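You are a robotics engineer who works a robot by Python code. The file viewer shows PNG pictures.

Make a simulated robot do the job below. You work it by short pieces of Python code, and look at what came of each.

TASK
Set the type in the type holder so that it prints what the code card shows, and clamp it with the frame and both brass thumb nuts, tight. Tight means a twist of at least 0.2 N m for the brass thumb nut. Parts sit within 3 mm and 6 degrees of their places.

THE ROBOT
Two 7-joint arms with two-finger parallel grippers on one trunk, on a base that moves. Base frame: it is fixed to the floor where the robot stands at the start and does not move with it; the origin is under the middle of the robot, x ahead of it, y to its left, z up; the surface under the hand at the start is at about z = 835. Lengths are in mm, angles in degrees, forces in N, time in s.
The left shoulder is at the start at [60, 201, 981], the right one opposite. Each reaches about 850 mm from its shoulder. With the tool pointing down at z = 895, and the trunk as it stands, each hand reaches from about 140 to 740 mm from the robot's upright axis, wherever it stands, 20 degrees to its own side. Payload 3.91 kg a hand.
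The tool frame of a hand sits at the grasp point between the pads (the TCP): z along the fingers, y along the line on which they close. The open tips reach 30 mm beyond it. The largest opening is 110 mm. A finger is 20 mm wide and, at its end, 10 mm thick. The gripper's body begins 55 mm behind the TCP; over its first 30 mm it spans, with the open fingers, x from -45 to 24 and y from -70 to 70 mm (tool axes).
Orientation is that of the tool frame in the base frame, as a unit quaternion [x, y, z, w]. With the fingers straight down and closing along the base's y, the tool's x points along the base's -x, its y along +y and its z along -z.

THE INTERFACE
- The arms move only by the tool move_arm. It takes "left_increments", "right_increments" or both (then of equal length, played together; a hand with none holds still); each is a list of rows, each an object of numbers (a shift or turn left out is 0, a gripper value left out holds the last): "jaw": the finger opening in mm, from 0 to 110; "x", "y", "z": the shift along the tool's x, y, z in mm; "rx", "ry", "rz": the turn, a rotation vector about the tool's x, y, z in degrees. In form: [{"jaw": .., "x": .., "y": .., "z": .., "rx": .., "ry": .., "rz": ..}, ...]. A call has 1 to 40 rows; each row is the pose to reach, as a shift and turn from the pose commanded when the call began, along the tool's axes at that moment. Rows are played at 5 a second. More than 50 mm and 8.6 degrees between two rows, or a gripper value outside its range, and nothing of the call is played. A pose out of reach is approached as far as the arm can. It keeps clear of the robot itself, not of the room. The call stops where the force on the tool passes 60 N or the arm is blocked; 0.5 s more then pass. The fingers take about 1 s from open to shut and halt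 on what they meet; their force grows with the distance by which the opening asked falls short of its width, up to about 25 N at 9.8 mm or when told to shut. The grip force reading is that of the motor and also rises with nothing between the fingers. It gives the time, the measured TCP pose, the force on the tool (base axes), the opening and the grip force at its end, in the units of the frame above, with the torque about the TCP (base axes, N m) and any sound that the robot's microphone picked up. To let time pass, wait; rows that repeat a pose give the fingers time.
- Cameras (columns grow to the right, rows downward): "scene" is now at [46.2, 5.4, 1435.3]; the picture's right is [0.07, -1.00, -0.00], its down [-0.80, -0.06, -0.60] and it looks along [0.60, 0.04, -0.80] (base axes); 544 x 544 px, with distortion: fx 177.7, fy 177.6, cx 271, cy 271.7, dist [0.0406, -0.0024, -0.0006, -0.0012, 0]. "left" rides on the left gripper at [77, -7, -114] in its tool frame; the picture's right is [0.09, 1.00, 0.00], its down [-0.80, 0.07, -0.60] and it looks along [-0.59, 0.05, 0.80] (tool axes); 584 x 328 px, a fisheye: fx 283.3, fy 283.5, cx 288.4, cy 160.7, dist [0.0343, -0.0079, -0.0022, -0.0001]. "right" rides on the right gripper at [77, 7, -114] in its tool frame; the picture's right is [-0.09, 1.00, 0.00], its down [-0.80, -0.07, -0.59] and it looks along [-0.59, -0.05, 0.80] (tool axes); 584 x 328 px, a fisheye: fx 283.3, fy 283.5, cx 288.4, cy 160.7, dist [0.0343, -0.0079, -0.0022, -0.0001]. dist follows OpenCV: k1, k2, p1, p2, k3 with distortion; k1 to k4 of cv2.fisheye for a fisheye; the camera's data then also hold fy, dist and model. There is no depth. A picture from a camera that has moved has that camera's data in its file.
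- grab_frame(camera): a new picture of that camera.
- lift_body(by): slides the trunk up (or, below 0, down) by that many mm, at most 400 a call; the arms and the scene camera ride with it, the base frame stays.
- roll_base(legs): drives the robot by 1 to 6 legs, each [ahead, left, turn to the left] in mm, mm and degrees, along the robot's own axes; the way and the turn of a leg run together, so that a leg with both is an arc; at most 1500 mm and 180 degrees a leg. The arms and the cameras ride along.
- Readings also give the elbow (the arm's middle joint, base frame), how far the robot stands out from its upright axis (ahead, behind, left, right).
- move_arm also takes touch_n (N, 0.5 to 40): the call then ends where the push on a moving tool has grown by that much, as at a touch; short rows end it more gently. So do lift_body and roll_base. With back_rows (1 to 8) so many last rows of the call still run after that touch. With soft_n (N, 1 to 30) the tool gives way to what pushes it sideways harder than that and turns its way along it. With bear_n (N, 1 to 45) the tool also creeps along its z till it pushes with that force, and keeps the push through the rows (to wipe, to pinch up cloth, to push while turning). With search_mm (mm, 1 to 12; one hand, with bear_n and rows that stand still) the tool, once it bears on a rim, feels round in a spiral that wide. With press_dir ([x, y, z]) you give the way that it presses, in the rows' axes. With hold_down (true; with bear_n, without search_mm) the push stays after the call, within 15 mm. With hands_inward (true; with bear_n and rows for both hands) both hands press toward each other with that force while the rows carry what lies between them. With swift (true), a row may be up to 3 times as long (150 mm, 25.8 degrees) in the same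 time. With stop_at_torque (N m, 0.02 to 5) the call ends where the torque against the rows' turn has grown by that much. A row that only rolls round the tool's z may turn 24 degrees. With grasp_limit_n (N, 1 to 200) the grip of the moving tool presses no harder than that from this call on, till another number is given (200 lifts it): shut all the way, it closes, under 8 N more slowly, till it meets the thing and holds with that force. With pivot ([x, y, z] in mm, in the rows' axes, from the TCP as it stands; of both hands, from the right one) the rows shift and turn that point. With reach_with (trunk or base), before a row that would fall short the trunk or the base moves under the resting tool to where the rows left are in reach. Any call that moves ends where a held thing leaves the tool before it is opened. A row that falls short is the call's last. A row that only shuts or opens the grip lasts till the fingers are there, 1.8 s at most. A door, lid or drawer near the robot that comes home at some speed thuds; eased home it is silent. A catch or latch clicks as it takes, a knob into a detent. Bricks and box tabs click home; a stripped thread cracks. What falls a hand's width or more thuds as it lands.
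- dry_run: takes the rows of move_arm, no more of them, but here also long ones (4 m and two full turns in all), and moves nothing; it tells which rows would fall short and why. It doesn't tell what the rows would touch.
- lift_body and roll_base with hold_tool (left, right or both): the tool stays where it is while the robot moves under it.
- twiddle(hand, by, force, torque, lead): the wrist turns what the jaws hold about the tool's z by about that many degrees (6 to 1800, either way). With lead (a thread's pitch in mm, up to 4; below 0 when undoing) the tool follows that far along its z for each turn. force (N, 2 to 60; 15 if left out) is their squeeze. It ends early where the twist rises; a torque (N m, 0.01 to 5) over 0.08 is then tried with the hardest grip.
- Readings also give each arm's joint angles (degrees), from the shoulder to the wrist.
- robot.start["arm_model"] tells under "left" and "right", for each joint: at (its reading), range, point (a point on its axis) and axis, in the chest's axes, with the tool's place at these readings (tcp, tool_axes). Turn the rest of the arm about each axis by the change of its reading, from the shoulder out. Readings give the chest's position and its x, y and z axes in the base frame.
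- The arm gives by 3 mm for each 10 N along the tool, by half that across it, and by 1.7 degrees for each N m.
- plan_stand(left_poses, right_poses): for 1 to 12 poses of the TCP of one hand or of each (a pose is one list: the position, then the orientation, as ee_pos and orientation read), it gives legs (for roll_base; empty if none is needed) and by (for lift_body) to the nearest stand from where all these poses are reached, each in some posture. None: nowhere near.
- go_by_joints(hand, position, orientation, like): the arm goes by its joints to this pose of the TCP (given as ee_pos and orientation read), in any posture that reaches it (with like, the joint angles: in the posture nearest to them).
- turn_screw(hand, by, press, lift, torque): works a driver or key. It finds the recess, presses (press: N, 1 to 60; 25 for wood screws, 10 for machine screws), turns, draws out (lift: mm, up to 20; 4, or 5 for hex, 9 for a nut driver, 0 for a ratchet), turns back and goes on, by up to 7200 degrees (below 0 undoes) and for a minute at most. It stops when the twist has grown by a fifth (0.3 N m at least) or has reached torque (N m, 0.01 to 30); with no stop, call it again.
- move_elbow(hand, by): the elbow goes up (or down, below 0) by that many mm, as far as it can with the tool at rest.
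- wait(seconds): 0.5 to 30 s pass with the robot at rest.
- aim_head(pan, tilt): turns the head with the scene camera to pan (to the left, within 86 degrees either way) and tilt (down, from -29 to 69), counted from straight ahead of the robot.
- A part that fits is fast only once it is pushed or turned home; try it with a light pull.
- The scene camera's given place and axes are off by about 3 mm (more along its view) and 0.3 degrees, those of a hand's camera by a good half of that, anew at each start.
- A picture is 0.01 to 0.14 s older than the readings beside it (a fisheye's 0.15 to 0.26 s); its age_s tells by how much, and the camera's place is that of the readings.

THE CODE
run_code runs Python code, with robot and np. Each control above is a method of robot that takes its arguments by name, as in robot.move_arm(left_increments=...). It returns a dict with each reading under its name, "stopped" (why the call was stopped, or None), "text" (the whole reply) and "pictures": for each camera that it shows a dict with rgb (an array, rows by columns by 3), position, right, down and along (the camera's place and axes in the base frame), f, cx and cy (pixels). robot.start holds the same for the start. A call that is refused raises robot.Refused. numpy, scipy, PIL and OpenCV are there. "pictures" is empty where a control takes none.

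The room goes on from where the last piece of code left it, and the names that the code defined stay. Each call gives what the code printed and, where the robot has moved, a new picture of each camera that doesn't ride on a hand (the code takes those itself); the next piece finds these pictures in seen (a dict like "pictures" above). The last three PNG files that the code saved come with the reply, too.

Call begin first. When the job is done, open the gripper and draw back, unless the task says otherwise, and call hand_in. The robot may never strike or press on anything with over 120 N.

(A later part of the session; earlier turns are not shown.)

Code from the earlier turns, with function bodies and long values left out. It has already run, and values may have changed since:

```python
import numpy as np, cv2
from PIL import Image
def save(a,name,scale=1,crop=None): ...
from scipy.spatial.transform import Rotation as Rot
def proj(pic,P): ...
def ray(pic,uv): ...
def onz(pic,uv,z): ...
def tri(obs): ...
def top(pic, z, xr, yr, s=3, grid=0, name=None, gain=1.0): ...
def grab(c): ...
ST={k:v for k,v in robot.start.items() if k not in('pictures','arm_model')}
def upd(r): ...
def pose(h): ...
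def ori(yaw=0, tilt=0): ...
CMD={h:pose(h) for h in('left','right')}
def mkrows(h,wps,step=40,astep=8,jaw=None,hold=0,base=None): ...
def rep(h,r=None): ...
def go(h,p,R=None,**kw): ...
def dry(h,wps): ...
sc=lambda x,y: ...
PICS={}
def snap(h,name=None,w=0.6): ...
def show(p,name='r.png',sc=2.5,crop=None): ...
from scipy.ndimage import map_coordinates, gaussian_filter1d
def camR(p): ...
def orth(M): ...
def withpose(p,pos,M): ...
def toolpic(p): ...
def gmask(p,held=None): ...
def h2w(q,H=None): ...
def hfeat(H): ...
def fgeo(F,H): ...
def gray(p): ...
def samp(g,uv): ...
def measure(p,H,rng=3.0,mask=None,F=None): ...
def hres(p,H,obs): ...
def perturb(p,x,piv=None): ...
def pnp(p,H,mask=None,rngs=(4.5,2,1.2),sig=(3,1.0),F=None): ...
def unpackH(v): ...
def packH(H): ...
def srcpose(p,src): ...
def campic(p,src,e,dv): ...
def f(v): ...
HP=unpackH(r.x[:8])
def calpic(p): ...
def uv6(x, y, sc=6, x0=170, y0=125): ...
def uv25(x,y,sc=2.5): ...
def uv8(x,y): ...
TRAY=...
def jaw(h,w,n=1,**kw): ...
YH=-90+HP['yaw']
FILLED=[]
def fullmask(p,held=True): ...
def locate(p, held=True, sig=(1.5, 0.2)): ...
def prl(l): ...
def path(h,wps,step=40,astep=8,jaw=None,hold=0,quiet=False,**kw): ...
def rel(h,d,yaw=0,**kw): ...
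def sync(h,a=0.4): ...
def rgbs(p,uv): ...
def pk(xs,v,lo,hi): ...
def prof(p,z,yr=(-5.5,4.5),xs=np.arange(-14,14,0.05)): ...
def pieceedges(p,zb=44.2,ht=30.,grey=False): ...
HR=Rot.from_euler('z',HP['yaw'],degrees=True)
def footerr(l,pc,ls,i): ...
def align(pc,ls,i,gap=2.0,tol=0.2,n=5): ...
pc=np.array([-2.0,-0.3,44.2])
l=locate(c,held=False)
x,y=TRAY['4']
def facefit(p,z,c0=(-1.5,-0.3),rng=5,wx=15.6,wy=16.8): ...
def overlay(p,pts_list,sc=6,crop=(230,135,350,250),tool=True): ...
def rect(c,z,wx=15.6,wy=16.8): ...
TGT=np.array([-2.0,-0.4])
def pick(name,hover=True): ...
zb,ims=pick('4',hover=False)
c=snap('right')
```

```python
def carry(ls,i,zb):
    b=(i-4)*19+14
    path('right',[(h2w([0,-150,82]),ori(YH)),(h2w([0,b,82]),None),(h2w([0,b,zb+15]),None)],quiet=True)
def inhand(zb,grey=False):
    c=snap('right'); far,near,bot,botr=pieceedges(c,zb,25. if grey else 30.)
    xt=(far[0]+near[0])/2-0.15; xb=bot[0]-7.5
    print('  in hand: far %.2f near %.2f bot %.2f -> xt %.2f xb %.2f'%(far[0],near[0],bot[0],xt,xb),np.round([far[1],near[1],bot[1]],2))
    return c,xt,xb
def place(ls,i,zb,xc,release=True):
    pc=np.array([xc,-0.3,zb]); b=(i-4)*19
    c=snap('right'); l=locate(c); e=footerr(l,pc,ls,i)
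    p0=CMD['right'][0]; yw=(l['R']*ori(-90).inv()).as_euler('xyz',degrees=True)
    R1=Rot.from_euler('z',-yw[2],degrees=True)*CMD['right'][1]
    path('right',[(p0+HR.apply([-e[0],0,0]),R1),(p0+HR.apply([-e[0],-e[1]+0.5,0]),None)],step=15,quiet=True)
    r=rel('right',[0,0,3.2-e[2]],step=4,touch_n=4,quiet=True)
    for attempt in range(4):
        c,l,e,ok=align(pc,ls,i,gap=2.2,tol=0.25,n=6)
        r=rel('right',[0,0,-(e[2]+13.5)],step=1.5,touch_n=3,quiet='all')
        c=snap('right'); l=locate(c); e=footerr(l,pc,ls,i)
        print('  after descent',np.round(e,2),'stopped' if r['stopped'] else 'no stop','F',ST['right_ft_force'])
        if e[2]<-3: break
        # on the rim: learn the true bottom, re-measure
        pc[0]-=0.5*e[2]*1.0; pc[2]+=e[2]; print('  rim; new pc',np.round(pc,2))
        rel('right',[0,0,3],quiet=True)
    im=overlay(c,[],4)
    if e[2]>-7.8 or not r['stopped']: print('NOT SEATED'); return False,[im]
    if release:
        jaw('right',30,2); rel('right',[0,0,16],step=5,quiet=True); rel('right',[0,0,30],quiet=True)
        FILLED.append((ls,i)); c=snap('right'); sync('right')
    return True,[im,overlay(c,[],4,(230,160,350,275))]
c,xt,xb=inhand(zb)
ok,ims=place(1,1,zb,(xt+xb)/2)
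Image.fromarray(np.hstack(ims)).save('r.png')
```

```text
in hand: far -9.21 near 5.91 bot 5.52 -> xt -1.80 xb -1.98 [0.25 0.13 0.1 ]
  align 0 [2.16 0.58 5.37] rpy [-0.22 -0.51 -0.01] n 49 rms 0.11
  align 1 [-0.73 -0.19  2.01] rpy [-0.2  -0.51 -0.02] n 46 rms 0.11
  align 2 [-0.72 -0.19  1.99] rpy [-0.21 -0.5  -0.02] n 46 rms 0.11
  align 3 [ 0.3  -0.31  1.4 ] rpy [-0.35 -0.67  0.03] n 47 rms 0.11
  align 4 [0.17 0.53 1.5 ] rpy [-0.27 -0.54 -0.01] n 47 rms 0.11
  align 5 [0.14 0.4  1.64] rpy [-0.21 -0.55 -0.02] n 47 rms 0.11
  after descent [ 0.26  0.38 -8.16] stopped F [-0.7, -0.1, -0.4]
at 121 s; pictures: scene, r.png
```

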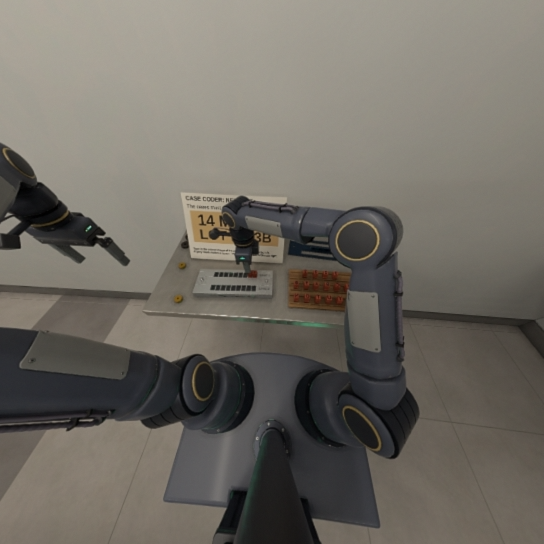

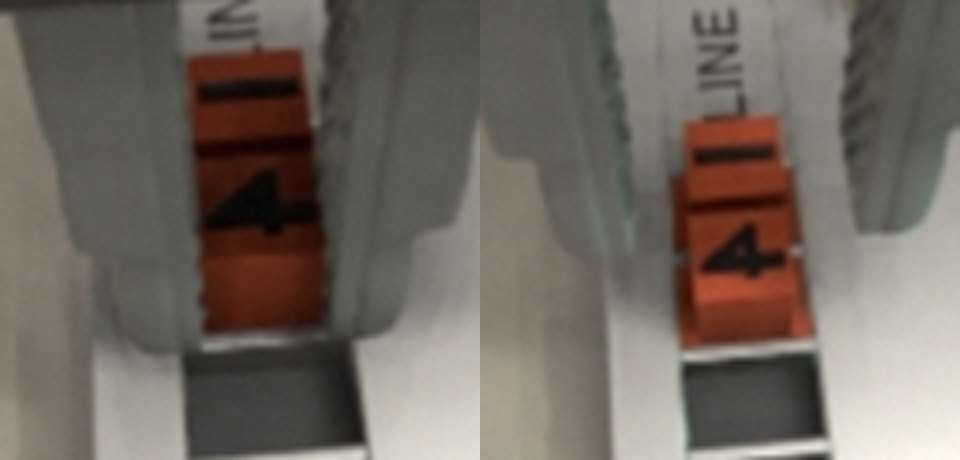

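```python
import inspect
def pick(name):
    grey=name[0]=='_'; zt=868.5 if grey else 873.5
    x,y=TRAY[name]; ims=[]
    p0=CMD['right'][0]
    path('right',[((p0[0],p0[1],max(p0[2],942)),None),((x+0.5,y+1.5,942),ori(-90)),((x+0.5,y+1.5,912),None)],jaw=32,quiet=True)
    c=snap('right'); z=c['tcp'][2]-zt; f,s_=facefit(c,z); ims.append(overlay(c,[rect(f,z)],3))
    print(name,'hover face',np.round(f,1),round(s_,3),'tcp',c['tcp'])
    d=f-TGT
    assert np.abs(d).max()<4.5
    dz=887.3-c['tcp'][2]
    r=rel('right',[d[1]*0.7,d[0]*0.7,dz],step=8,touch_n=4,quiet=True); assert not r['stopped']
    zs=[]
    for k in range(3):
        c=snap('right'); zs.append(c['tcp'][2]); z=np.mean(zs)-zt; f,s_=facefit(c,z,rng=3); d=f-TGT
        print('  low face',np.round(f,1),round(s_,3),'tcp',c['tcp'])
        if (abs(d[1])<0.9 and -1.2<d[0]<0.8) or k==2: break
        rel('right',[d[1]*0.7,d[0]*0.7,0],quiet=True)
    ims.append(overlay(c,[rect(f,z)],3))
    jaw('right',0,2,grasp_limit_n=20); c=snap('right'); zs+=[c['tcp'][2]]
    print('  grip',ST['right_gripper_width'],ST['right_grip_force'],ST['right_ft_force'],c['tcp'])
    assert 14<ST['right_gripper_width']<18.5
    zb=np.mean(zs)-842.7
    rel('right',[0,0,15],step=6,quiet=True); rel('right',[0,0,42],quiet=True)
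    sync('right')
    return zb,ims
def place(ls,i,zb,xc,release=True):
    pc=np.array([xc,-0.3,zb]); b=(i-4)*19
    c=snap('right'); l=locate(c); e=footerr(l,pc,ls,i)
    p0=CMD['right'][0]; dR=HR*(ori(-90)*l['R'].inv())*HR.inv()
    R1=dR*CMD['right'][1]
    path('right',[(p0+HR.apply([-e[0]*0.97,0,0]),R1),(p0+HR.apply([-e[0]*0.97,-e[1]+0.5,0]),None)],step=15,quiet=True)
    r=rel('right',[0,0,3.0-e[2]],step=4,touch_n=4,quiet=True)
    for attempt in range(4):
        c,l,e,ok=align(pc,ls,i,gap=2.4,tol=0.28,n=6)
        r=rel('right',[0,0,-(e[2]+13.5)],step=1.5,touch_n=3,quiet='all')
        c=snap('right'); l=locate(c); e=footerr(l,pc,ls,i)
        print('  after descent',np.round(e,2),'stopped' if r['stopped'] else 'no stop','F',ST['right_ft_force'])
        if e[2]<-3: break
        pc[0]-=0.5*e[2]; pc[2]+=e[2]; print('  rim; new pc',np.round(pc,2))
        rel('right',[0,0,3],quiet=True)
    im=overlay(c,[],3)
    if e[2]>-7.8 or not r['stopped']: print('NOT SEATED'); return False,[im]
    if release:
        jaw('right',30,2); rel('right',[0,0,16],step=5,quiet=True); rel('right',[0,0,30],quiet=True)
        FILLED.append((ls,i)); c=snap('right'); sync('right')
    return True,[im,overlay(c,[],3,(230,160,350,275))]
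zb,ims=pick('_a'); print(zb)
carry(1,2,zb); c,xt,xb=inhand(zb,True)
ims.append(overlay(c,[rect((xt,-0.3),zb-25),rect((xb,-0.3),zb,15.6,24)[2:]],3))
Image.fromarray(np.hstack(ims)).save('r.png')
```

```text
_a hover face [-0.4 -2.4] 0.525 tcp [ 361.1 -248.3  909.1]
  low face [-1.5 -1.3] 0.517 tcp [ 360.2 -247.2  890.6]
  low face [-1.5 -1.3] 0.526 tcp [ 360.2 -247.2  890.5]
  low face [-1.2 -0.2] 0.53 tcp [ 358.2 -247.2  889.9]
  grip 16.1 18.3 [-0.3, -0.9, -0.2] [ 359.  -247.2  889.9]
47.52499999999998
  in hand: far -9.24 near 5.95 bot 5.26 -> xt -1.80 xb -2.24 [0.21 0.14 0.08]
at 137 s; pictures: scene, r.png
```

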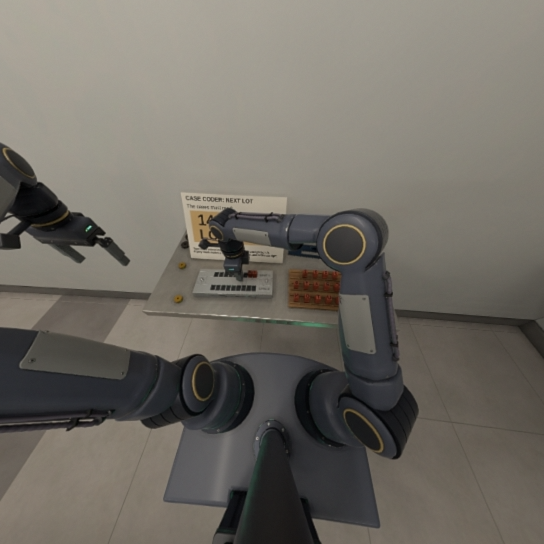

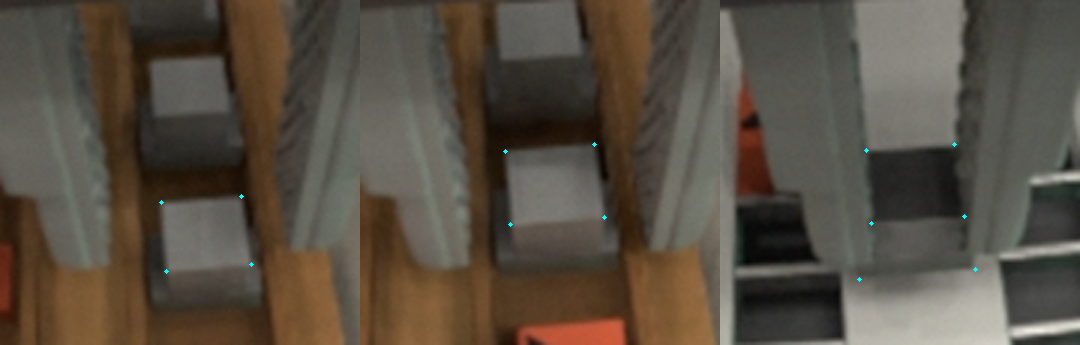

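```python
ok,ims=place(1,2,zb-0.5,(xt+xb)/2+0.25)
Image.fromarray(np.hstack(ims)).save('r.png')
```

```text
align 0 [-1.02 -0.06  4.37] rpy [ 0.01 -0.67  0.15] n 51 rms 0.10
  align 1 [-0.03 -0.17  2.63] rpy [ 0.03 -0.72  0.14] n 52 rms 0.11
  after descent [-0.34  0.16 -7.44] stopped F [0.5, -0.4, -0.2]
NOT SEATED
at 144 s; pictures: scene, r.png
```

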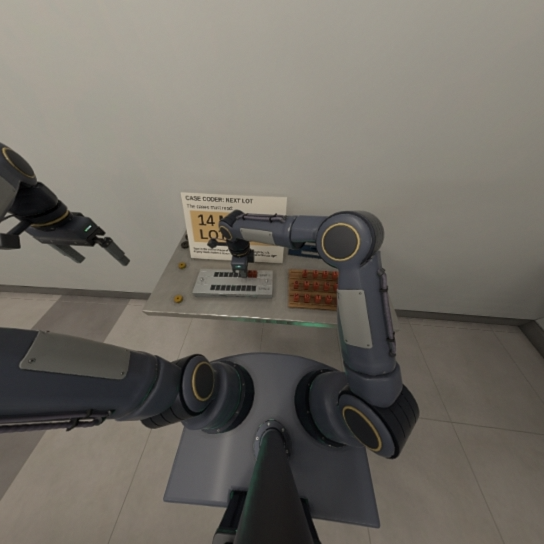

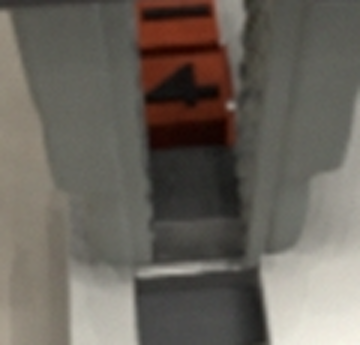

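```python
pc=np.array([-1.8,-0.3,zb-0.5])
r=rel('right',[0,0,-5],step=0.7,touch_n=5); print(r['text'])
c=snap('right'); l=locate(c); prl(l); print(np.round(footerr(l,pc,1,2),2)); rep('right'); print(np.round(pieceedges(c,zb,25),2).tolist())
```

```text
right t 146.2 p [441.5 141.5 900. ] rpy [  0.2   0.2 -87.2] F [0.4, -0.3, 0.6] T [0.0, -0.03, -0.02] w 16.1 g 18.0 stop stopped in row 7 (right hand): the force on the tool changed by as much as was asked; the commanded pose now lies on the row's line, as far along as the tool got 
time_s: 146.2
left_ee_pos: [327.4, 480.8, 1081.3]
left_orientation: [0.0, 1.0, -0.002, -0.001]
left_ft_force: [0.0, -0.3, 0.0]
left_wrist_torque: [0.0, -0.01, 0.0]
left_gripper_width: 109.8
left_grip_force: 0.1
left_joint angles: [15.1, -0.1, -15.3, 81.7, -17.3, 88.1, -31.4]
left_elbow: [61.1, 317.2, 1297.5]
right_ee_pos: [441.5, 141.5, 900.0]
right_orientation: [0.69, 0.724, 0.003, 0.0]
right_ft_force: [0.4, -0.3, 0.6]
right_wrist_torque: [0.0, -0.03, -0.02]
right_gripper_width: 16.1
right_grip_force: 18.0
right_joint angles: [-35.7, 56.0, 14.4, 72.6, -27.8, 69.4, 146.4]
right_elbow: [289.4, -112.6, 1213.8]
right joints allow a turn about the tool's z of: [70.0, -340.0]
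trunk travel left (down, up): [-424.0, 166.0]
robot x, y, heading: [1.8, -3.0, -0.1]
stands out: [498.0, 287.0, 551.0, 297.0]
chest position: [1.6, 1.5, 981.2]
chest axes: [[1.0, 0.0, -0.0016], [0.0, 1.0, -0.0014], [0.0016, 0.0014, 1.0]]
head pan, tilt: [4.2, 53.1]
stopped in row 7 (right hand): the force on the tool changed by as much as was asked; the commanded pose now lies on the row's line, as far along as the tool got
tool in holder [ 29.47 -36.29  38.09] rpy [ 0.13 -0.76  0.12] n 49 rms 0.10 corr [-0.03 -0.37  0.94 -0.24 -0.52  0.05]
[-0.21  0.02 -8.94]
right t 146.8 p [441.5 141.5 900.1] rpy [  0.3   0.4 -87.2] F [0.4, 0.9, -0.6] T [0.03, -0.03, -0.06] w 16.1 g 18.2 stop None 
[[-9.59, 0.06], [5.93, 0.07], [4.61, 0.25], [5.82, 0.01]]
at 147 s; pictures: scene
```

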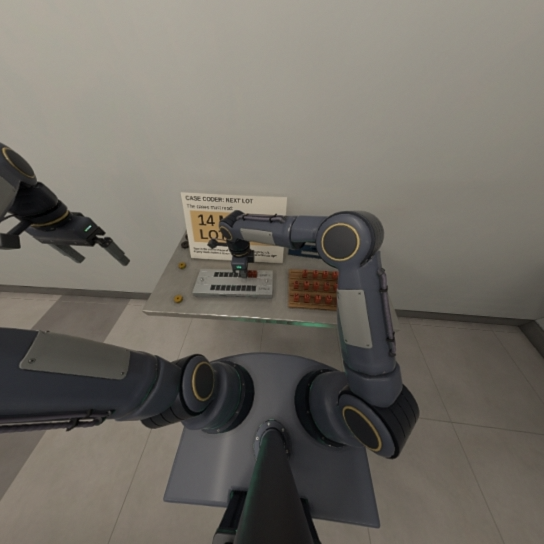

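```python
jaw('right',30,2); rel('right',[0,0,16],step=5,quiet=True); rel('right',[0,0,30],quiet=True)
FILLED.append((1,2)); c=snap('right'); sync('right'); im0=overlay(c,[],3,(230,160,350,275))
def pick(name):
    grey=name[0]=='_'; zt=868.5 if grey else 873.5
    x,y=TRAY[name]; ims=[]
    p0=CMD['right'][0]
    path('right',[((p0[0],p0[1],max(p0[2],942)),None),((x+0.5,y+1.5,942),ori(-90))],jaw=32,quiet=True)
    upd(robot.wait(seconds=0.5)); sync('right',0.5)
    go('right',(x+0.5,y+1.5,912),ori(-90),step=15,quiet=True)
    c=snap('right'); sync('right',0.4); z=CMD['right'][0][2]-zt; f,s_=facefit(c,z); ims.append(overlay(c,[rect(f,z)],3))
    print(name,'hover face',np.round(f,1),round(s_,3),'tcp',c['tcp'],np.round(CMD['right'][0],1))
    d=f-TGT
    assert np.abs(d).max()<4.5
    dz=887.0-CMD['right'][0][2]
    r=rel('right',[d[1]*0.7,d[0]*0.7,dz],step=8,touch_n=4,quiet=True); assert not r['stopped']
    zs=[887.0]
    for k in range(3):
        c=snap('right'); zs.append(c['tcp'][2]); z=np.mean(zs)-zt; f,s_=facefit(c,z,rng=3); d=f-TGT
        print('  low face',np.round(f,1),round(s_,3),'tcp',c['tcp'])
        if (abs(d[1])<0.9 and -1.2<d[0]<0.8) or k==2: break
        rel('right',[d[1]*0.7,d[0]*0.7,0],quiet=True)
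    ims.append(overlay(c,[rect(f,z)],3))
    jaw('right',0,2,grasp_limit_n=20); c=snap('right'); zs+=[c['tcp'][2]]
    print('  grip',ST['right_gripper_width'],ST['right_grip_force'],ST['right_ft_force'],c['tcp'])
    assert 14<ST['right_gripper_width']<18.5
    zb=np.mean(zs)-843.0
    rel('right',[0,0,15],step=6,quiet=True); rel('right',[0,0,42],quiet=True)
    sync('right')
    return zb,ims
def place(ls,i,zb,xc,release=True):
    pc=np.array([xc,-0.3,zb]); b=(i-4)*19
    c=snap('right'); l=locate(c); e=footerr(l,pc,ls,i)
    assert l['n']>=12 and l['rms']<0.3
    p0=CMD['right'][0]; dR=HR*(ori(-90)*l['R'].inv())*HR.inv()
    R1=dR*CMD['right'][1]
    path('right',[(p0+HR.apply([-e[0]*0.97,0,0]),R1),(p0+HR.apply([-e[0]*0.97,-e[1]+0.5,0]),None)],step=15,quiet=True)
    r=rel('right',[0,0,2.6-e[2]],step=4,touch_n=4,quiet=True)
    for attempt in range(4):
        c,l,e,ok=align(pc,ls,i,gap=2.4,tol=0.28,n=6)
        r=rel('right',[0,0,-(e[2]+13.5)],step=1.2,touch_n=3.5,quiet='all')
        c=snap('right'); l=locate(c); e=footerr(l,pc,ls,i)
        print('  after descent',np.round(e,2),'stopped' if r['stopped'] else 'no stop','F',ST['right_ft_force'])
        if e[2]<-3: break
        pc[0]-=0.5*(e[2]-0.7); pc[2]+=e[2]-0.7; print('  rim; new pc',np.round(pc,2))
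        rel('right',[0,0,3],quiet=True)
    if e[2]<-3 and (e[2]>-7.5 or not r['stopped']):
        r=rel('right',[0,0,-6],step=0.7,touch_n=5,quiet='all')
        c=snap('right'); l=locate(c); e=footerr(l,pc,ls,i); print('  pressed again',np.round(e,2),bool(r['stopped']))
    im=overlay(c,[],3)
    if e[2]>-6.8 or not r['stopped']: print('NOT SEATED'); return False,[im]
    if release:
        jaw('right',30,2); rel('right',[0,0,16],step=5,quiet=True); rel('right',[0,0,30],quiet=True)
        FILLED.append((ls,i)); c=snap('right'); sync('right')
    return True,[im,overlay(c,[],3,(230,160,350,275))]
def setone(name,ls,i):
    global zb,xt,xb
    zb,ims=pick(name); carry(ls,i,zb); c,xt,xb=inhand(zb,name[0]=='_')
    ims.append(overlay(c,[rect((xt,-0.3),zb-(25 if name[0]=='_' else 30))],3))
    if abs(xt-xb)>0.9:
        print('edges disagree'); Image.fromarray(np.hstack(ims)).save('bad.png'); return False,np.hstack(ims)
    ok,im2=place(ls,i,zb,(xt+xb)/2); ims+=im2
    while len(ims)<5: ims.append(np.zeros_like(ims[0]))
    return ok,np.hstack(ims)
def setmany(lst):
    rows=[]
    try:
        for a in lst:
            ok,im=setone(*a); rows.append(im)
            if not ok: break
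    finally:
        if rows:
            W=max(r.shape[1] for r in rows)
            Image.fromarray(np.vstack([np.pad(r,((0,0),(0,W-r.shape[1]),(0,0))) for r in rows])).save('r.png')
setmany([('M',1,3),('A',1,4)])
```

```text
M hover face [-3.  -1.5] 0.372 tcp [ 414.4 -324.2  912.1] [ 414.6 -323.5  912. ]
  low face [-0.7 -1. ] 0.335 tcp [ 415.6 -324.   886. ]
  low face [-1.5 -0.6] 0.368 tcp [ 413.9 -323.4  886.3]
  grip 15.8 18.4 [0.5, 0.3, 1.5] [ 413.6 -322.2  885.4]
  in hand: far -9.84 near 5.24 bot 4.87 -> xt -2.45 xb -2.63 [0.27 0.13 0.11]
  align 0 [ 1.45 -1.87  3.04] rpy [-0.19 -0.61  0.  ] n 52 rms 0.11
  align 1 [0.08 0.28 3.54] rpy [-0.37 -0.78  0.08] n 50 rms 0.10
  align 2 [0.1  0.28 3.56] rpy [-0.37 -0.78  0.08] n 50 rms 0.10
  align 3 [0.1  0.27 3.55] rpy [-0.38 -0.77  0.08] n 50 rms 0.10
  after descent [ 0.31 -0.47 -9.14] stopped F [0.3, 0.8, -1.1]
A hover face [-1.2 -0. ] 0.324 tcp [ 412.8 -132.1  913. ] [ 413.2 -131.9  912.4]
  low face [-1.8 -1.4] 0.358 tcp [ 415.2 -132.4  886.5]
  low face [-2.1 -1.1] 0.356 tcp [ 415.1 -131.9  887. ]
  grip 16.4 19.1 [-0.5, -1.2, 1.7] [ 414.9 -131.6  887.1]
  in hand: far -10.08 near 5.27 bot 4.72 -> xt -2.55 xb -2.78 [0.25 0.13 0.11]
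  align 0 [-1.32  1.44  5.28] rpy [-0.15 -0.7   0.13] n 51 rms 0.10
  align 1 [ 0.21 -0.09  1.63] rpy [-0.19 -0.67  0.13] n 50 rms 0.11
  after descent [ 0.06 -0.34 -9.17] stopped F [0.4, 0.3, -0.7]
at 208 s; pictures: scene, r.png
```

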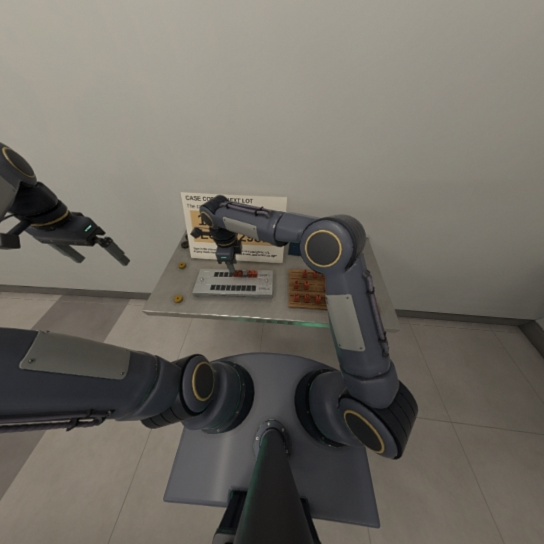

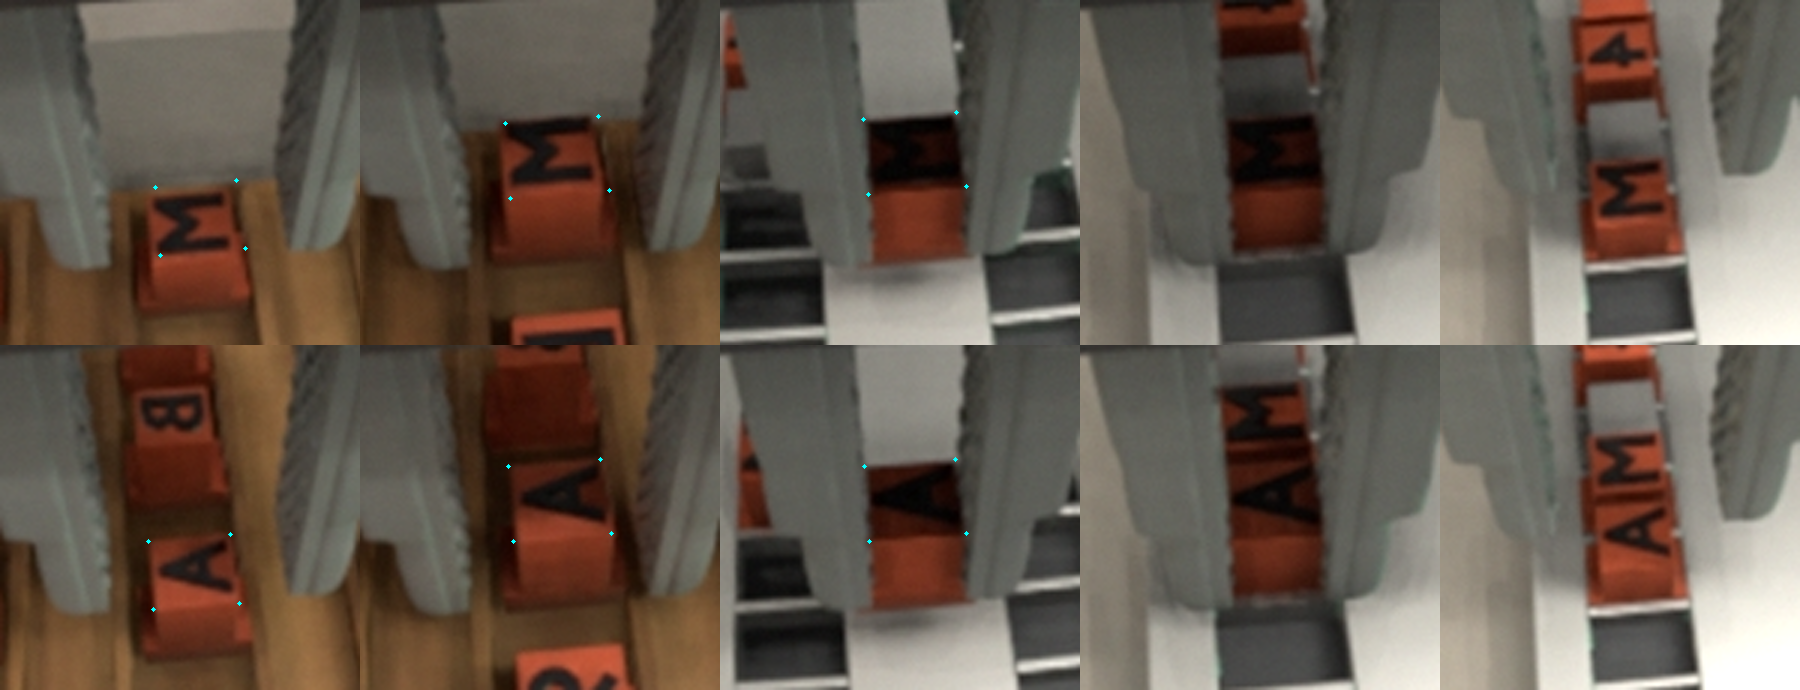

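```python
setmany([('Y',1,5),('_b',1,6)])
```

```text
Y hover face [-0.3 -0.4] 0.379 tcp [ 360.  -210.9  911.1] [ 360.3 -209.9  911.6]
  low face [ 1.4 -0.2] 0.309 tcp [ 359.7 -208.6  889.3]
  low face [ 0.6 -0.1] 0.314 tcp [ 360.1 -205.8  888.1]
  low face [ 1.4 -0.2] 0.327 tcp [ 359.4 -204.1  887.4]
  grip 16.1 17.6 [-0.6, 1.1, -0.6] [ 359.5 -203.9  887.9]
  in hand: far -10.17 near 4.59 bot 4.17 -> xt -2.94 xb -3.33 [0.05 0.01 0.05]
right t 226.8 p [439.4 199.9 912.8] rpy [  0.3   0.2 -87.2] F [0.0, 0.6, -1.1] T [0.01, -0.04, 0.02] w 16.1 g 18.1 stop stopped in row 3 (right hand): the force on the tool changed by as much as was asked; the commanded pose now lies on the row's line, as far along as the tool got 
  align 0 [0.22 0.39 5.63] rpy [ 0.06 -0.48  0.09] n 51 rms 0.11
  align 1 [0.2  0.66 4.48] rpy [ 0.28 -0.57  0.09] n 50 rms 0.11
  align 2 [0.24 0.69 3.03] rpy [ 0.19 -0.6   0.1 ] n 50 rms 0.11
  align 3 [0.21 0.63 2.91] rpy [ 0.31 -0.6   0.12] n 50 rms 0.11
  align 4 [-0.08  0.47  2.97] rpy [ 0.58 -0.78  0.22] n 50 rms 0.11
  align 5 [-0.21  0.33  3.12] rpy [ 0.61 -0.7   0.19] n 49 rms 0.11
  after descent [-0.52  0.22  2.45] stopped F [0.3, 5.2, 0.1]
  rim; new pc [-4.01 -0.3  46.69]
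  align 0 [-0.6  -1.91  2.45] rpy [ 0.54 -0.57  0.2 ] n 50 rms 0.12
  align 1 [-0.06 -1.82  2.63] rpy [ 0.12 -0.34  0.12] n 50 rms 0.11
  align 2 [ 0.32 -1.17  2.8 ] rpy [-0.08 -0.46  0.15] n 52 rms 0.10
  align 3 [ 0.12 -0.12  2.7 ] rpy [ 0.01 -0.33  0.13] n 50 rms 0.11
  after descent [-0.46 -0.38 -1.08] stopped F [0.0, -0.2, 0.3]
  rim; new pc [-3.12 -0.3  44.9 ]
  align 0 [0.03 0.65 3.21] rpy [-0.05 -0.4   0.14] n 50 rms 0.11
  align 1 [0.07 0.71 3.35] rpy [-0.04 -0.47  0.15] n 50 rms 0.11
  align 2 [ 0.09 -0.41  3.39] rpy [ 0.05 -0.43  0.12] n 52 rms 0.11
  align 3 [ 0.07 -0.38  3.41] rpy [ 0.05 -0.43  0.13] n 52 rms 0.11
  align 4 [-0.97  0.47  3.51] rpy [-0.02 -0.41  0.16] n 49 rms 0.11
  align 5 [0.03 0.36 3.56] rpy [-0.03 -0.38  0.15] n 49 rms 0.11
  after descent [0.78 0.13 0.44] stopped F [0.5, -0.5, -0.6]
  rim; new pc [-2.99 -0.3  44.65]
  align 0 [0.33 0.08 3.85] rpy [-0.03 -0.36  0.15] n 51 rms 0.11
  align 1 [ 0.41 -0.05  2.05] rpy [-0.15 -0.54  0.19] n 50 rms 0.11
  align 2 [ 0.39 -0.02  2.09] rpy [-0.12 -0.52  0.19] n 50 rms 0.11
  align 3 [-0.56 -0.11  2.31] rpy [-0.03 -0.49  0.17] n 49 rms 0.11
  align 4 [ 0.39 -0.22  2.31] rpy [-0.06 -0.46  0.15] n 50 rms 0.11
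  align 5 [-0.66  0.58  2.34] rpy [-0.06 -0.37  0.15] n 50 rms 0.12
  after descent [-0.71  0.36  0.66] stopped F [-0.3, 0.4, -0.6]
  rim; new pc [-2.97 -0.3  44.61]
NOT SEATED
at 257 s; pictures: scene, r.png
```

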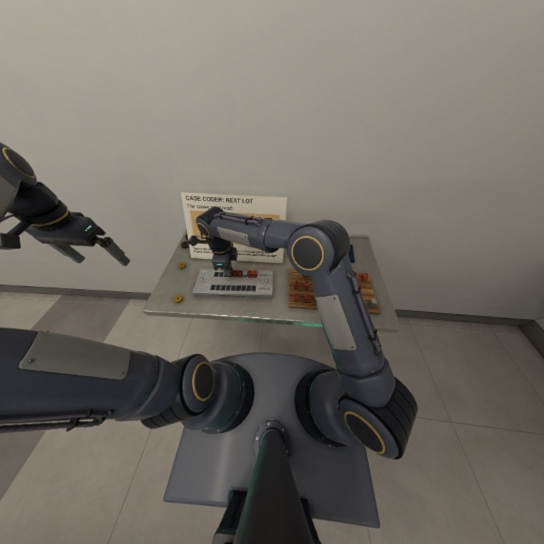

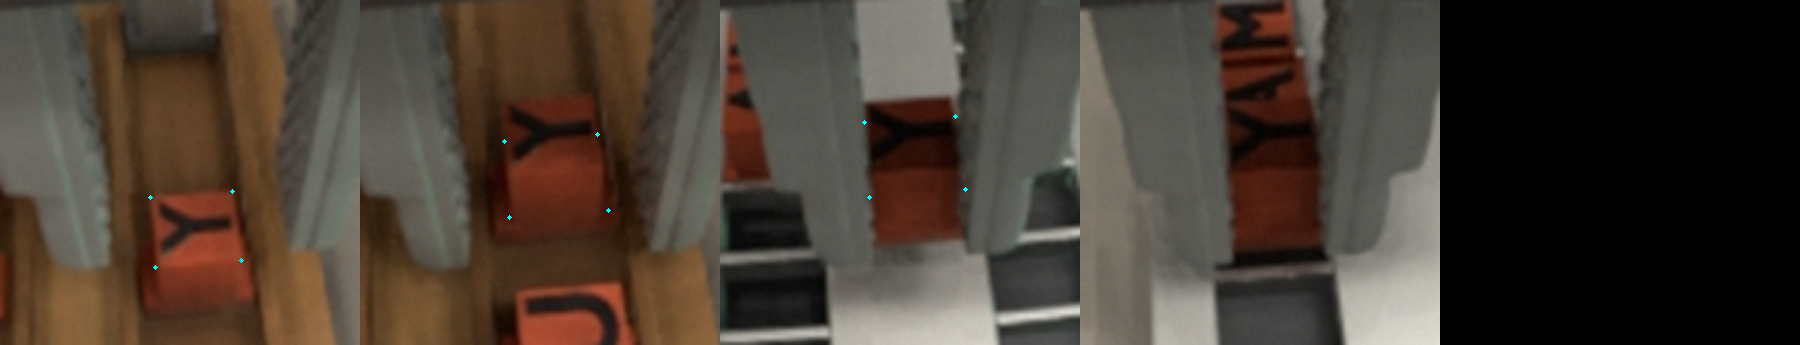

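```python
rel('right',HR.apply([0,6,1]),step=3,quiet=True); rel('right',HR.apply([0,10,12]),step=6,quiet=True)
c=snap('right'); show(c,'r2.png',8,(220,130,360,260))
rel('right',HR.apply([-30,5,0]),step=15,quiet=True)
c=snap('right','y1'); show(c,'r.png',8,(200,130,360,260)); l=locate(c); prl(l)
def pieceedges(p,zb=44.2,ht=30.,grey=False,x0=None):
    xs=np.arange(-24,20,0.05)
    _,c=prof(p,zb-ht,xs=xs); g=np.linalg.norm(gaussian_filter1d(c,7,axis=0,order=1)*20,axis=1)
    _,c=prof(p,zb,xs=xs); gb=np.linalg.norm(gaussian_filter1d(c,7,axis=0,order=1)*20,axis=1)
    if x0 is None:
        cs=np.arange(-11,5,0.05)
        from scipy.ndimage import maximum_filter1d as mf
        S=np.interp(cs-7.5,xs,mf(g,9))**.5+np.interp(cs+7.7,xs,mf(g,9))**.5+np.interp(cs+7.35,xs,mf(gb,13))**.5
        x0=cs[np.argmax(S)]
    return pk(xs,g,x0-8.7,x0-6.5),pk(xs,g,x0+6.7,x0+8.9),pk(xs,gb,x0+6,x0+8.7),(x0,0)
print(np.round(pieceedges(c,44.6),2).tolist())
```

```text
tool in holder [-0.07 42.45 59.72] rpy [ 0.29 -0.06  0.07] n 32 rms 0.10 corr [ 1.38  0.4   0.06  0.05  0.03 -0.  ]
[[-14.73, 0.24], [0.2, 0.07], [0.92, 0.09], [-7.05, 0.0]]
at 261 s; pictures: scene, r2.png, r.png
```

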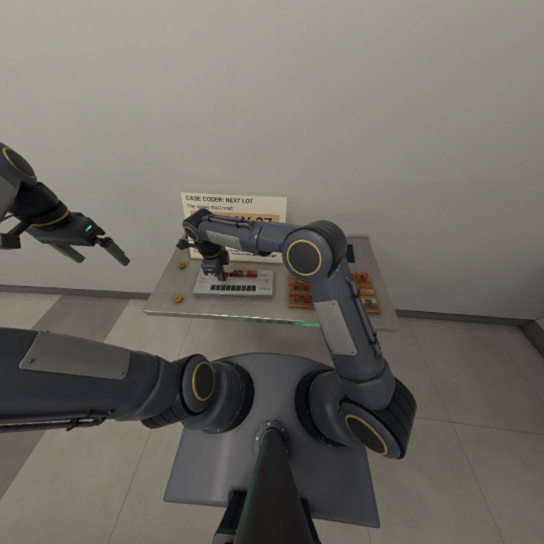

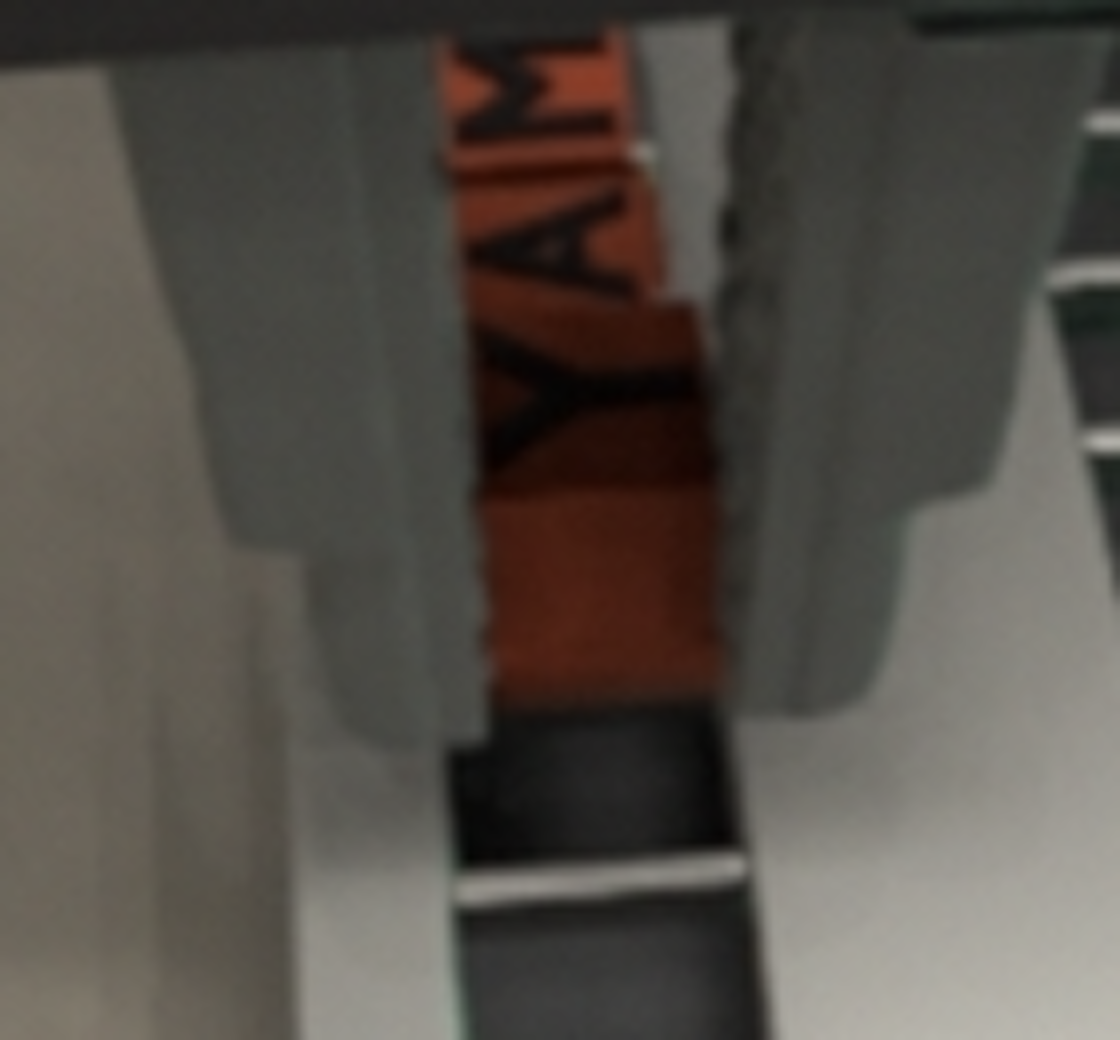

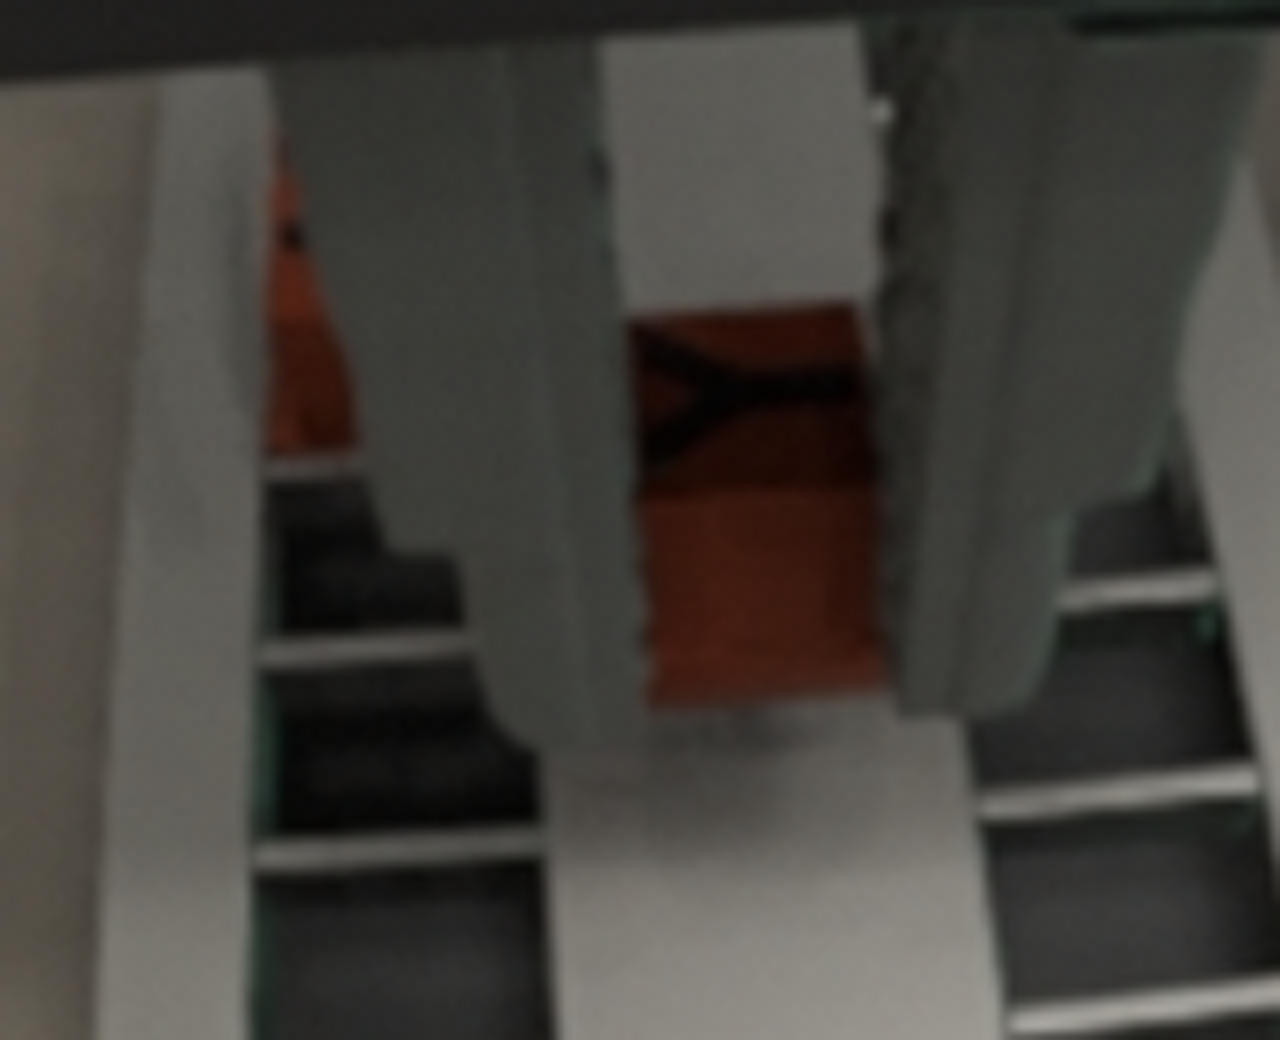

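```python
def inhand(zb,grey=False):
    c=snap('right'); far,near,bot,_=pieceedges(c,zb,25. if grey else 30.)
    xt=(far[0]+near[0])/2-0.15; xb=bot[0]-7.5
    print('  in hand: far %.2f near %.2f bot %.2f -> xt %.2f xb %.2f'%(far[0],near[0],bot[0],xt,xb),np.round([far[1],near[1],bot[1]],2))
    assert far[1]>0.12 and near[1]>0.035 and bot[1]>0.035 and 14.6<near[0]-far[0]<16.2, 'weak in-hand edges'
    return c,xt,xb
def align(pc,ls,i,gap=2.0,tol=0.2,n=5,tilt=0):
    for k in range(n):
        c=snap('right',w=0.5); l=locate(c); e=footerr(l,pc,ls,i)
        yw=(l['R']*ori(-90,tilt).inv()).as_euler('xyz',degrees=True)
        print('  align',k,np.round(e,2),'rpy',np.round(yw,2),'n',l['n'],'rms %.2f'%l['rms'])
        assert l['n']>=10 and l['rms']<0.3
        tl=tol+0.04*k
        if abs(e[0])<tl and abs(e[1])<tl and abs(yw[2])<0.6: return c,l,e,True
        if k==n-1: break
        d=np.array([-e[0],-e[1],0])*(0.9 if k==0 else 0.6); d[2]=np.clip(gap-e[2],-3,3) if (e[2]<gap-1 or e[2]>gap+1.2) else 0
        rel('right',HR.apply(d),yaw=-yw[2] if abs(yw[2])>0.35 else 0,quiet=True)
    return c,l,e,False
def place(ls,i,zb,xc,release=True,tilt=0):
    pc=np.array([xc,-0.3,zb]); b=(i-4)*19
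    c=snap('right'); l=locate(c)
    assert l['n']>=10 and l['rms']<0.3
    p0=CMD['right'][0]; dR=HR*(ori(-90,tilt)*l['R'].inv())*HR.inv()
    e=footerr(dict(t=l['t'],R=ori(-90,tilt)),pc,ls,i)
    R1=dR*CMD['right'][1]
    path('right',[(p0+HR.apply([-e[0]*0.97,0,0]),R1)],step=15,quiet=True)
    r=rel('right',HR.apply([0,-e[1]+0.7,0]),step=6,touch_n=3,quiet=True); assert not r['stopped']
    r=rel('right',[0,0,2.6-e[2]],step=4,touch_n=3,quiet=True); assert not r['stopped']
    for attempt in range(3):
        c,l,e,ok=align(pc,ls,i,gap=2.4,tol=0.26,n=8,tilt=tilt)
        r=rel('right',[0,0,-(e[2]+13.5)],step=1.2,touch_n=3.5,quiet='all')
        c=snap('right'); l=locate(c); e=footerr(l,pc,ls,i)
        print('  after descent',np.round(e,2),'stopped' if r['stopped'] else 'no stop','F',ST['right_ft_force'])
        if e[2]<-3: break
        if max(abs(e[0]),abs(e[1]))<0.3 or attempt==2: break
        print('  rim'); rel('right',[0,0,2.5],quiet=True)
    if e[2]<-3 and (e[2]>-7.5 or not r['stopped']):
        r=rel('right',[0,0,-6],step=0.7,touch_n=5,quiet='all')
        c=snap('right'); l=locate(c); e=footerr(l,pc,ls,i); print('  pressed again',np.round(e,2),bool(r['stopped']))
    im=overlay(c,[],3)
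    if e[2]>-6.8 or not r['stopped']: print('NOT SEATED'); return False,[im]
    if release:
        jaw('right',30,2); rel('right',[0,0,16],step=5,quiet=True); rel('right',[0,0,30],quiet=True)
        FILLED.append((ls,i)); c=snap('right'); sync('right')
    return True,[im,overlay(c,[],3,(230,160,350,275))]
zb=44.4
c,xt,xb=inhand(zb)
ok,ims=place(1,5,zb,xb+0.1,tilt=-1.8)
Image.fromarray(np.hstack(ims)).save('r.png')
```

```text
in hand: far -14.58 near 0.32 bot 1.02 -> xt -7.28 xb -6.48 [0.25 0.07 0.09]
  align 0 [-0.6   1.4   3.94] rpy [ 0.02 -0.29  0.16] n 49 rms 0.11
  align 1 [-0.83 -0.16  2.37] rpy [ 0.05 -0.23  0.12] n 49 rms 0.11
  align 2 [ 0.3  -0.13  1.91] rpy [-0.04 -0.38  0.19] n 49 rms 0.11
  after descent [ 0.16 -0.15 -0.52] stopped F [-0.1, 0.7, -0.4]
NOT SEATED
at 270 s; pictures: scene, r.png
```

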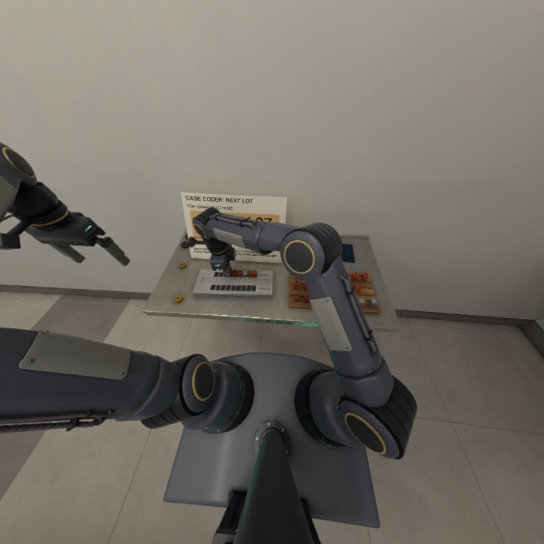

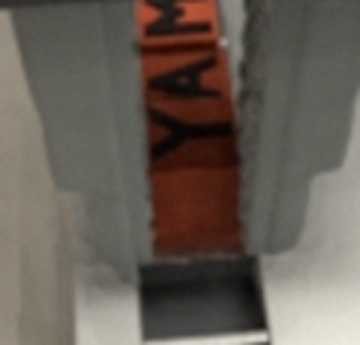

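```python
c=snap('right','y2'); l=locate(c); prl(l)
show(c,'r.png',12,(260,180,340,260))
print(np.round(pieceedges(c,43.2),2).tolist(), np.round(pieceedges(PICS['y1'],43.2),2).tolist())
for zz in(42.5,43.2,43.9):
    far,near,bot,_=pieceedges(PICS['y1'],zz); print(zz,np.round(footerr(l,np.array([bot[0]-7.5,-0.3,zz]),1,5),2))
```

```text
tool in holder [30.22 26.62 43.63] rpy [-1.8  -0.25  0.17] n 49 rms 0.11 corr [ 0.88 -0.8   1.17 -0.17 -0.3   0.09]
[[-14.19, 0.08], [1.08, 0.05], [2.25, 0.04], [-6.45, 0.0]] [[-13.71, 0.25], [1.03, 0.07], [1.61, 0.09], [-6.3, 0.0]]
42.5 [0.13 0.73 1.32]
43.2 [0.13 0.37 0.63]
43.9 [ 0.14  0.   -0.05]
at 270 s; pictures: scene, r.png
```

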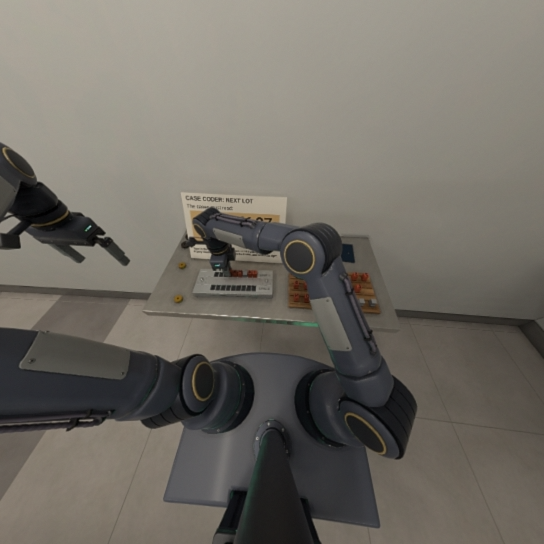

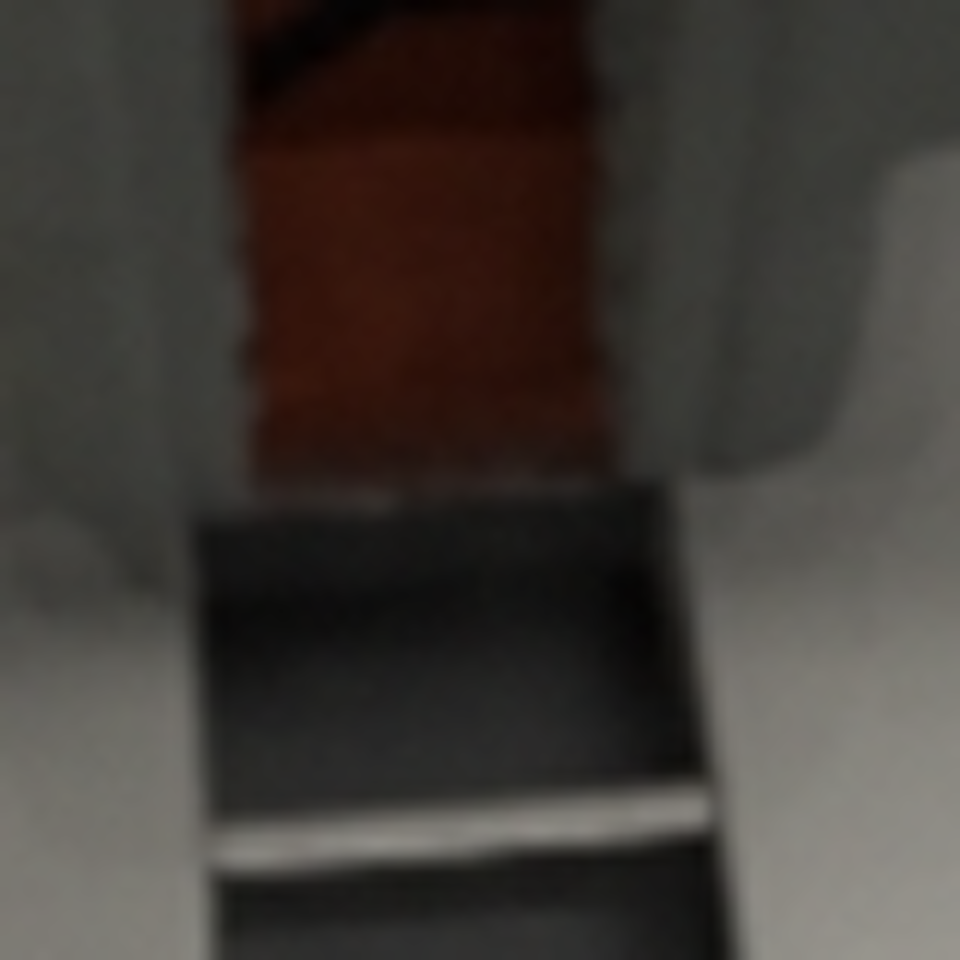

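```python
def insert(pc,ls,i,tilt=0):
    c,l,e,ok=align(pc,ls,i,gap=2.2,tol=0.24,n=8,tilt=tilt)
    r=rel('right',[0,0,-(e[2]+13.5)],step=1.2,touch_n=3.5,quiet='all')
    c=snap('right'); l=locate(c); e=footerr(l,pc,ls,i)
    print('  after descent',np.round(e,2),'stopped' if r['stopped'] else 'no stop','F',ST['right_ft_force'])
    return c,e,r
rel('right',[0,0,2],quiet=True)
pc=np.array([-5.65,-0.3,42.8])
c,e,r=insert(pc,1,5,-1.8)
show(c,'r.png',8,(220,130,360,260))
```

```text
align 0 [0.2  0.59 3.48] rpy [-0.02 -0.31  0.18] n 49 rms 0.11
  align 1 [0.13 0.39 2.24] rpy [ 0.02 -0.25  0.16] n 49 rms 0.11
  align 2 [0.14 0.42 2.32] rpy [ 0.02 -0.27  0.16] n 49 rms 0.11
  align 3 [ 0.16 -0.7   2.47] rpy [-0.03 -0.28  0.17] n 49 rms 0.12
  align 4 [0.14 0.21 1.6 ] rpy [-0.06 -0.28  0.18] n 49 rms 0.11
  after descent [-0.28  0.2  -7.8 ] stopped F [0.6, 1.1, -0.9]
at 278 s; pictures: scene, r.png
```

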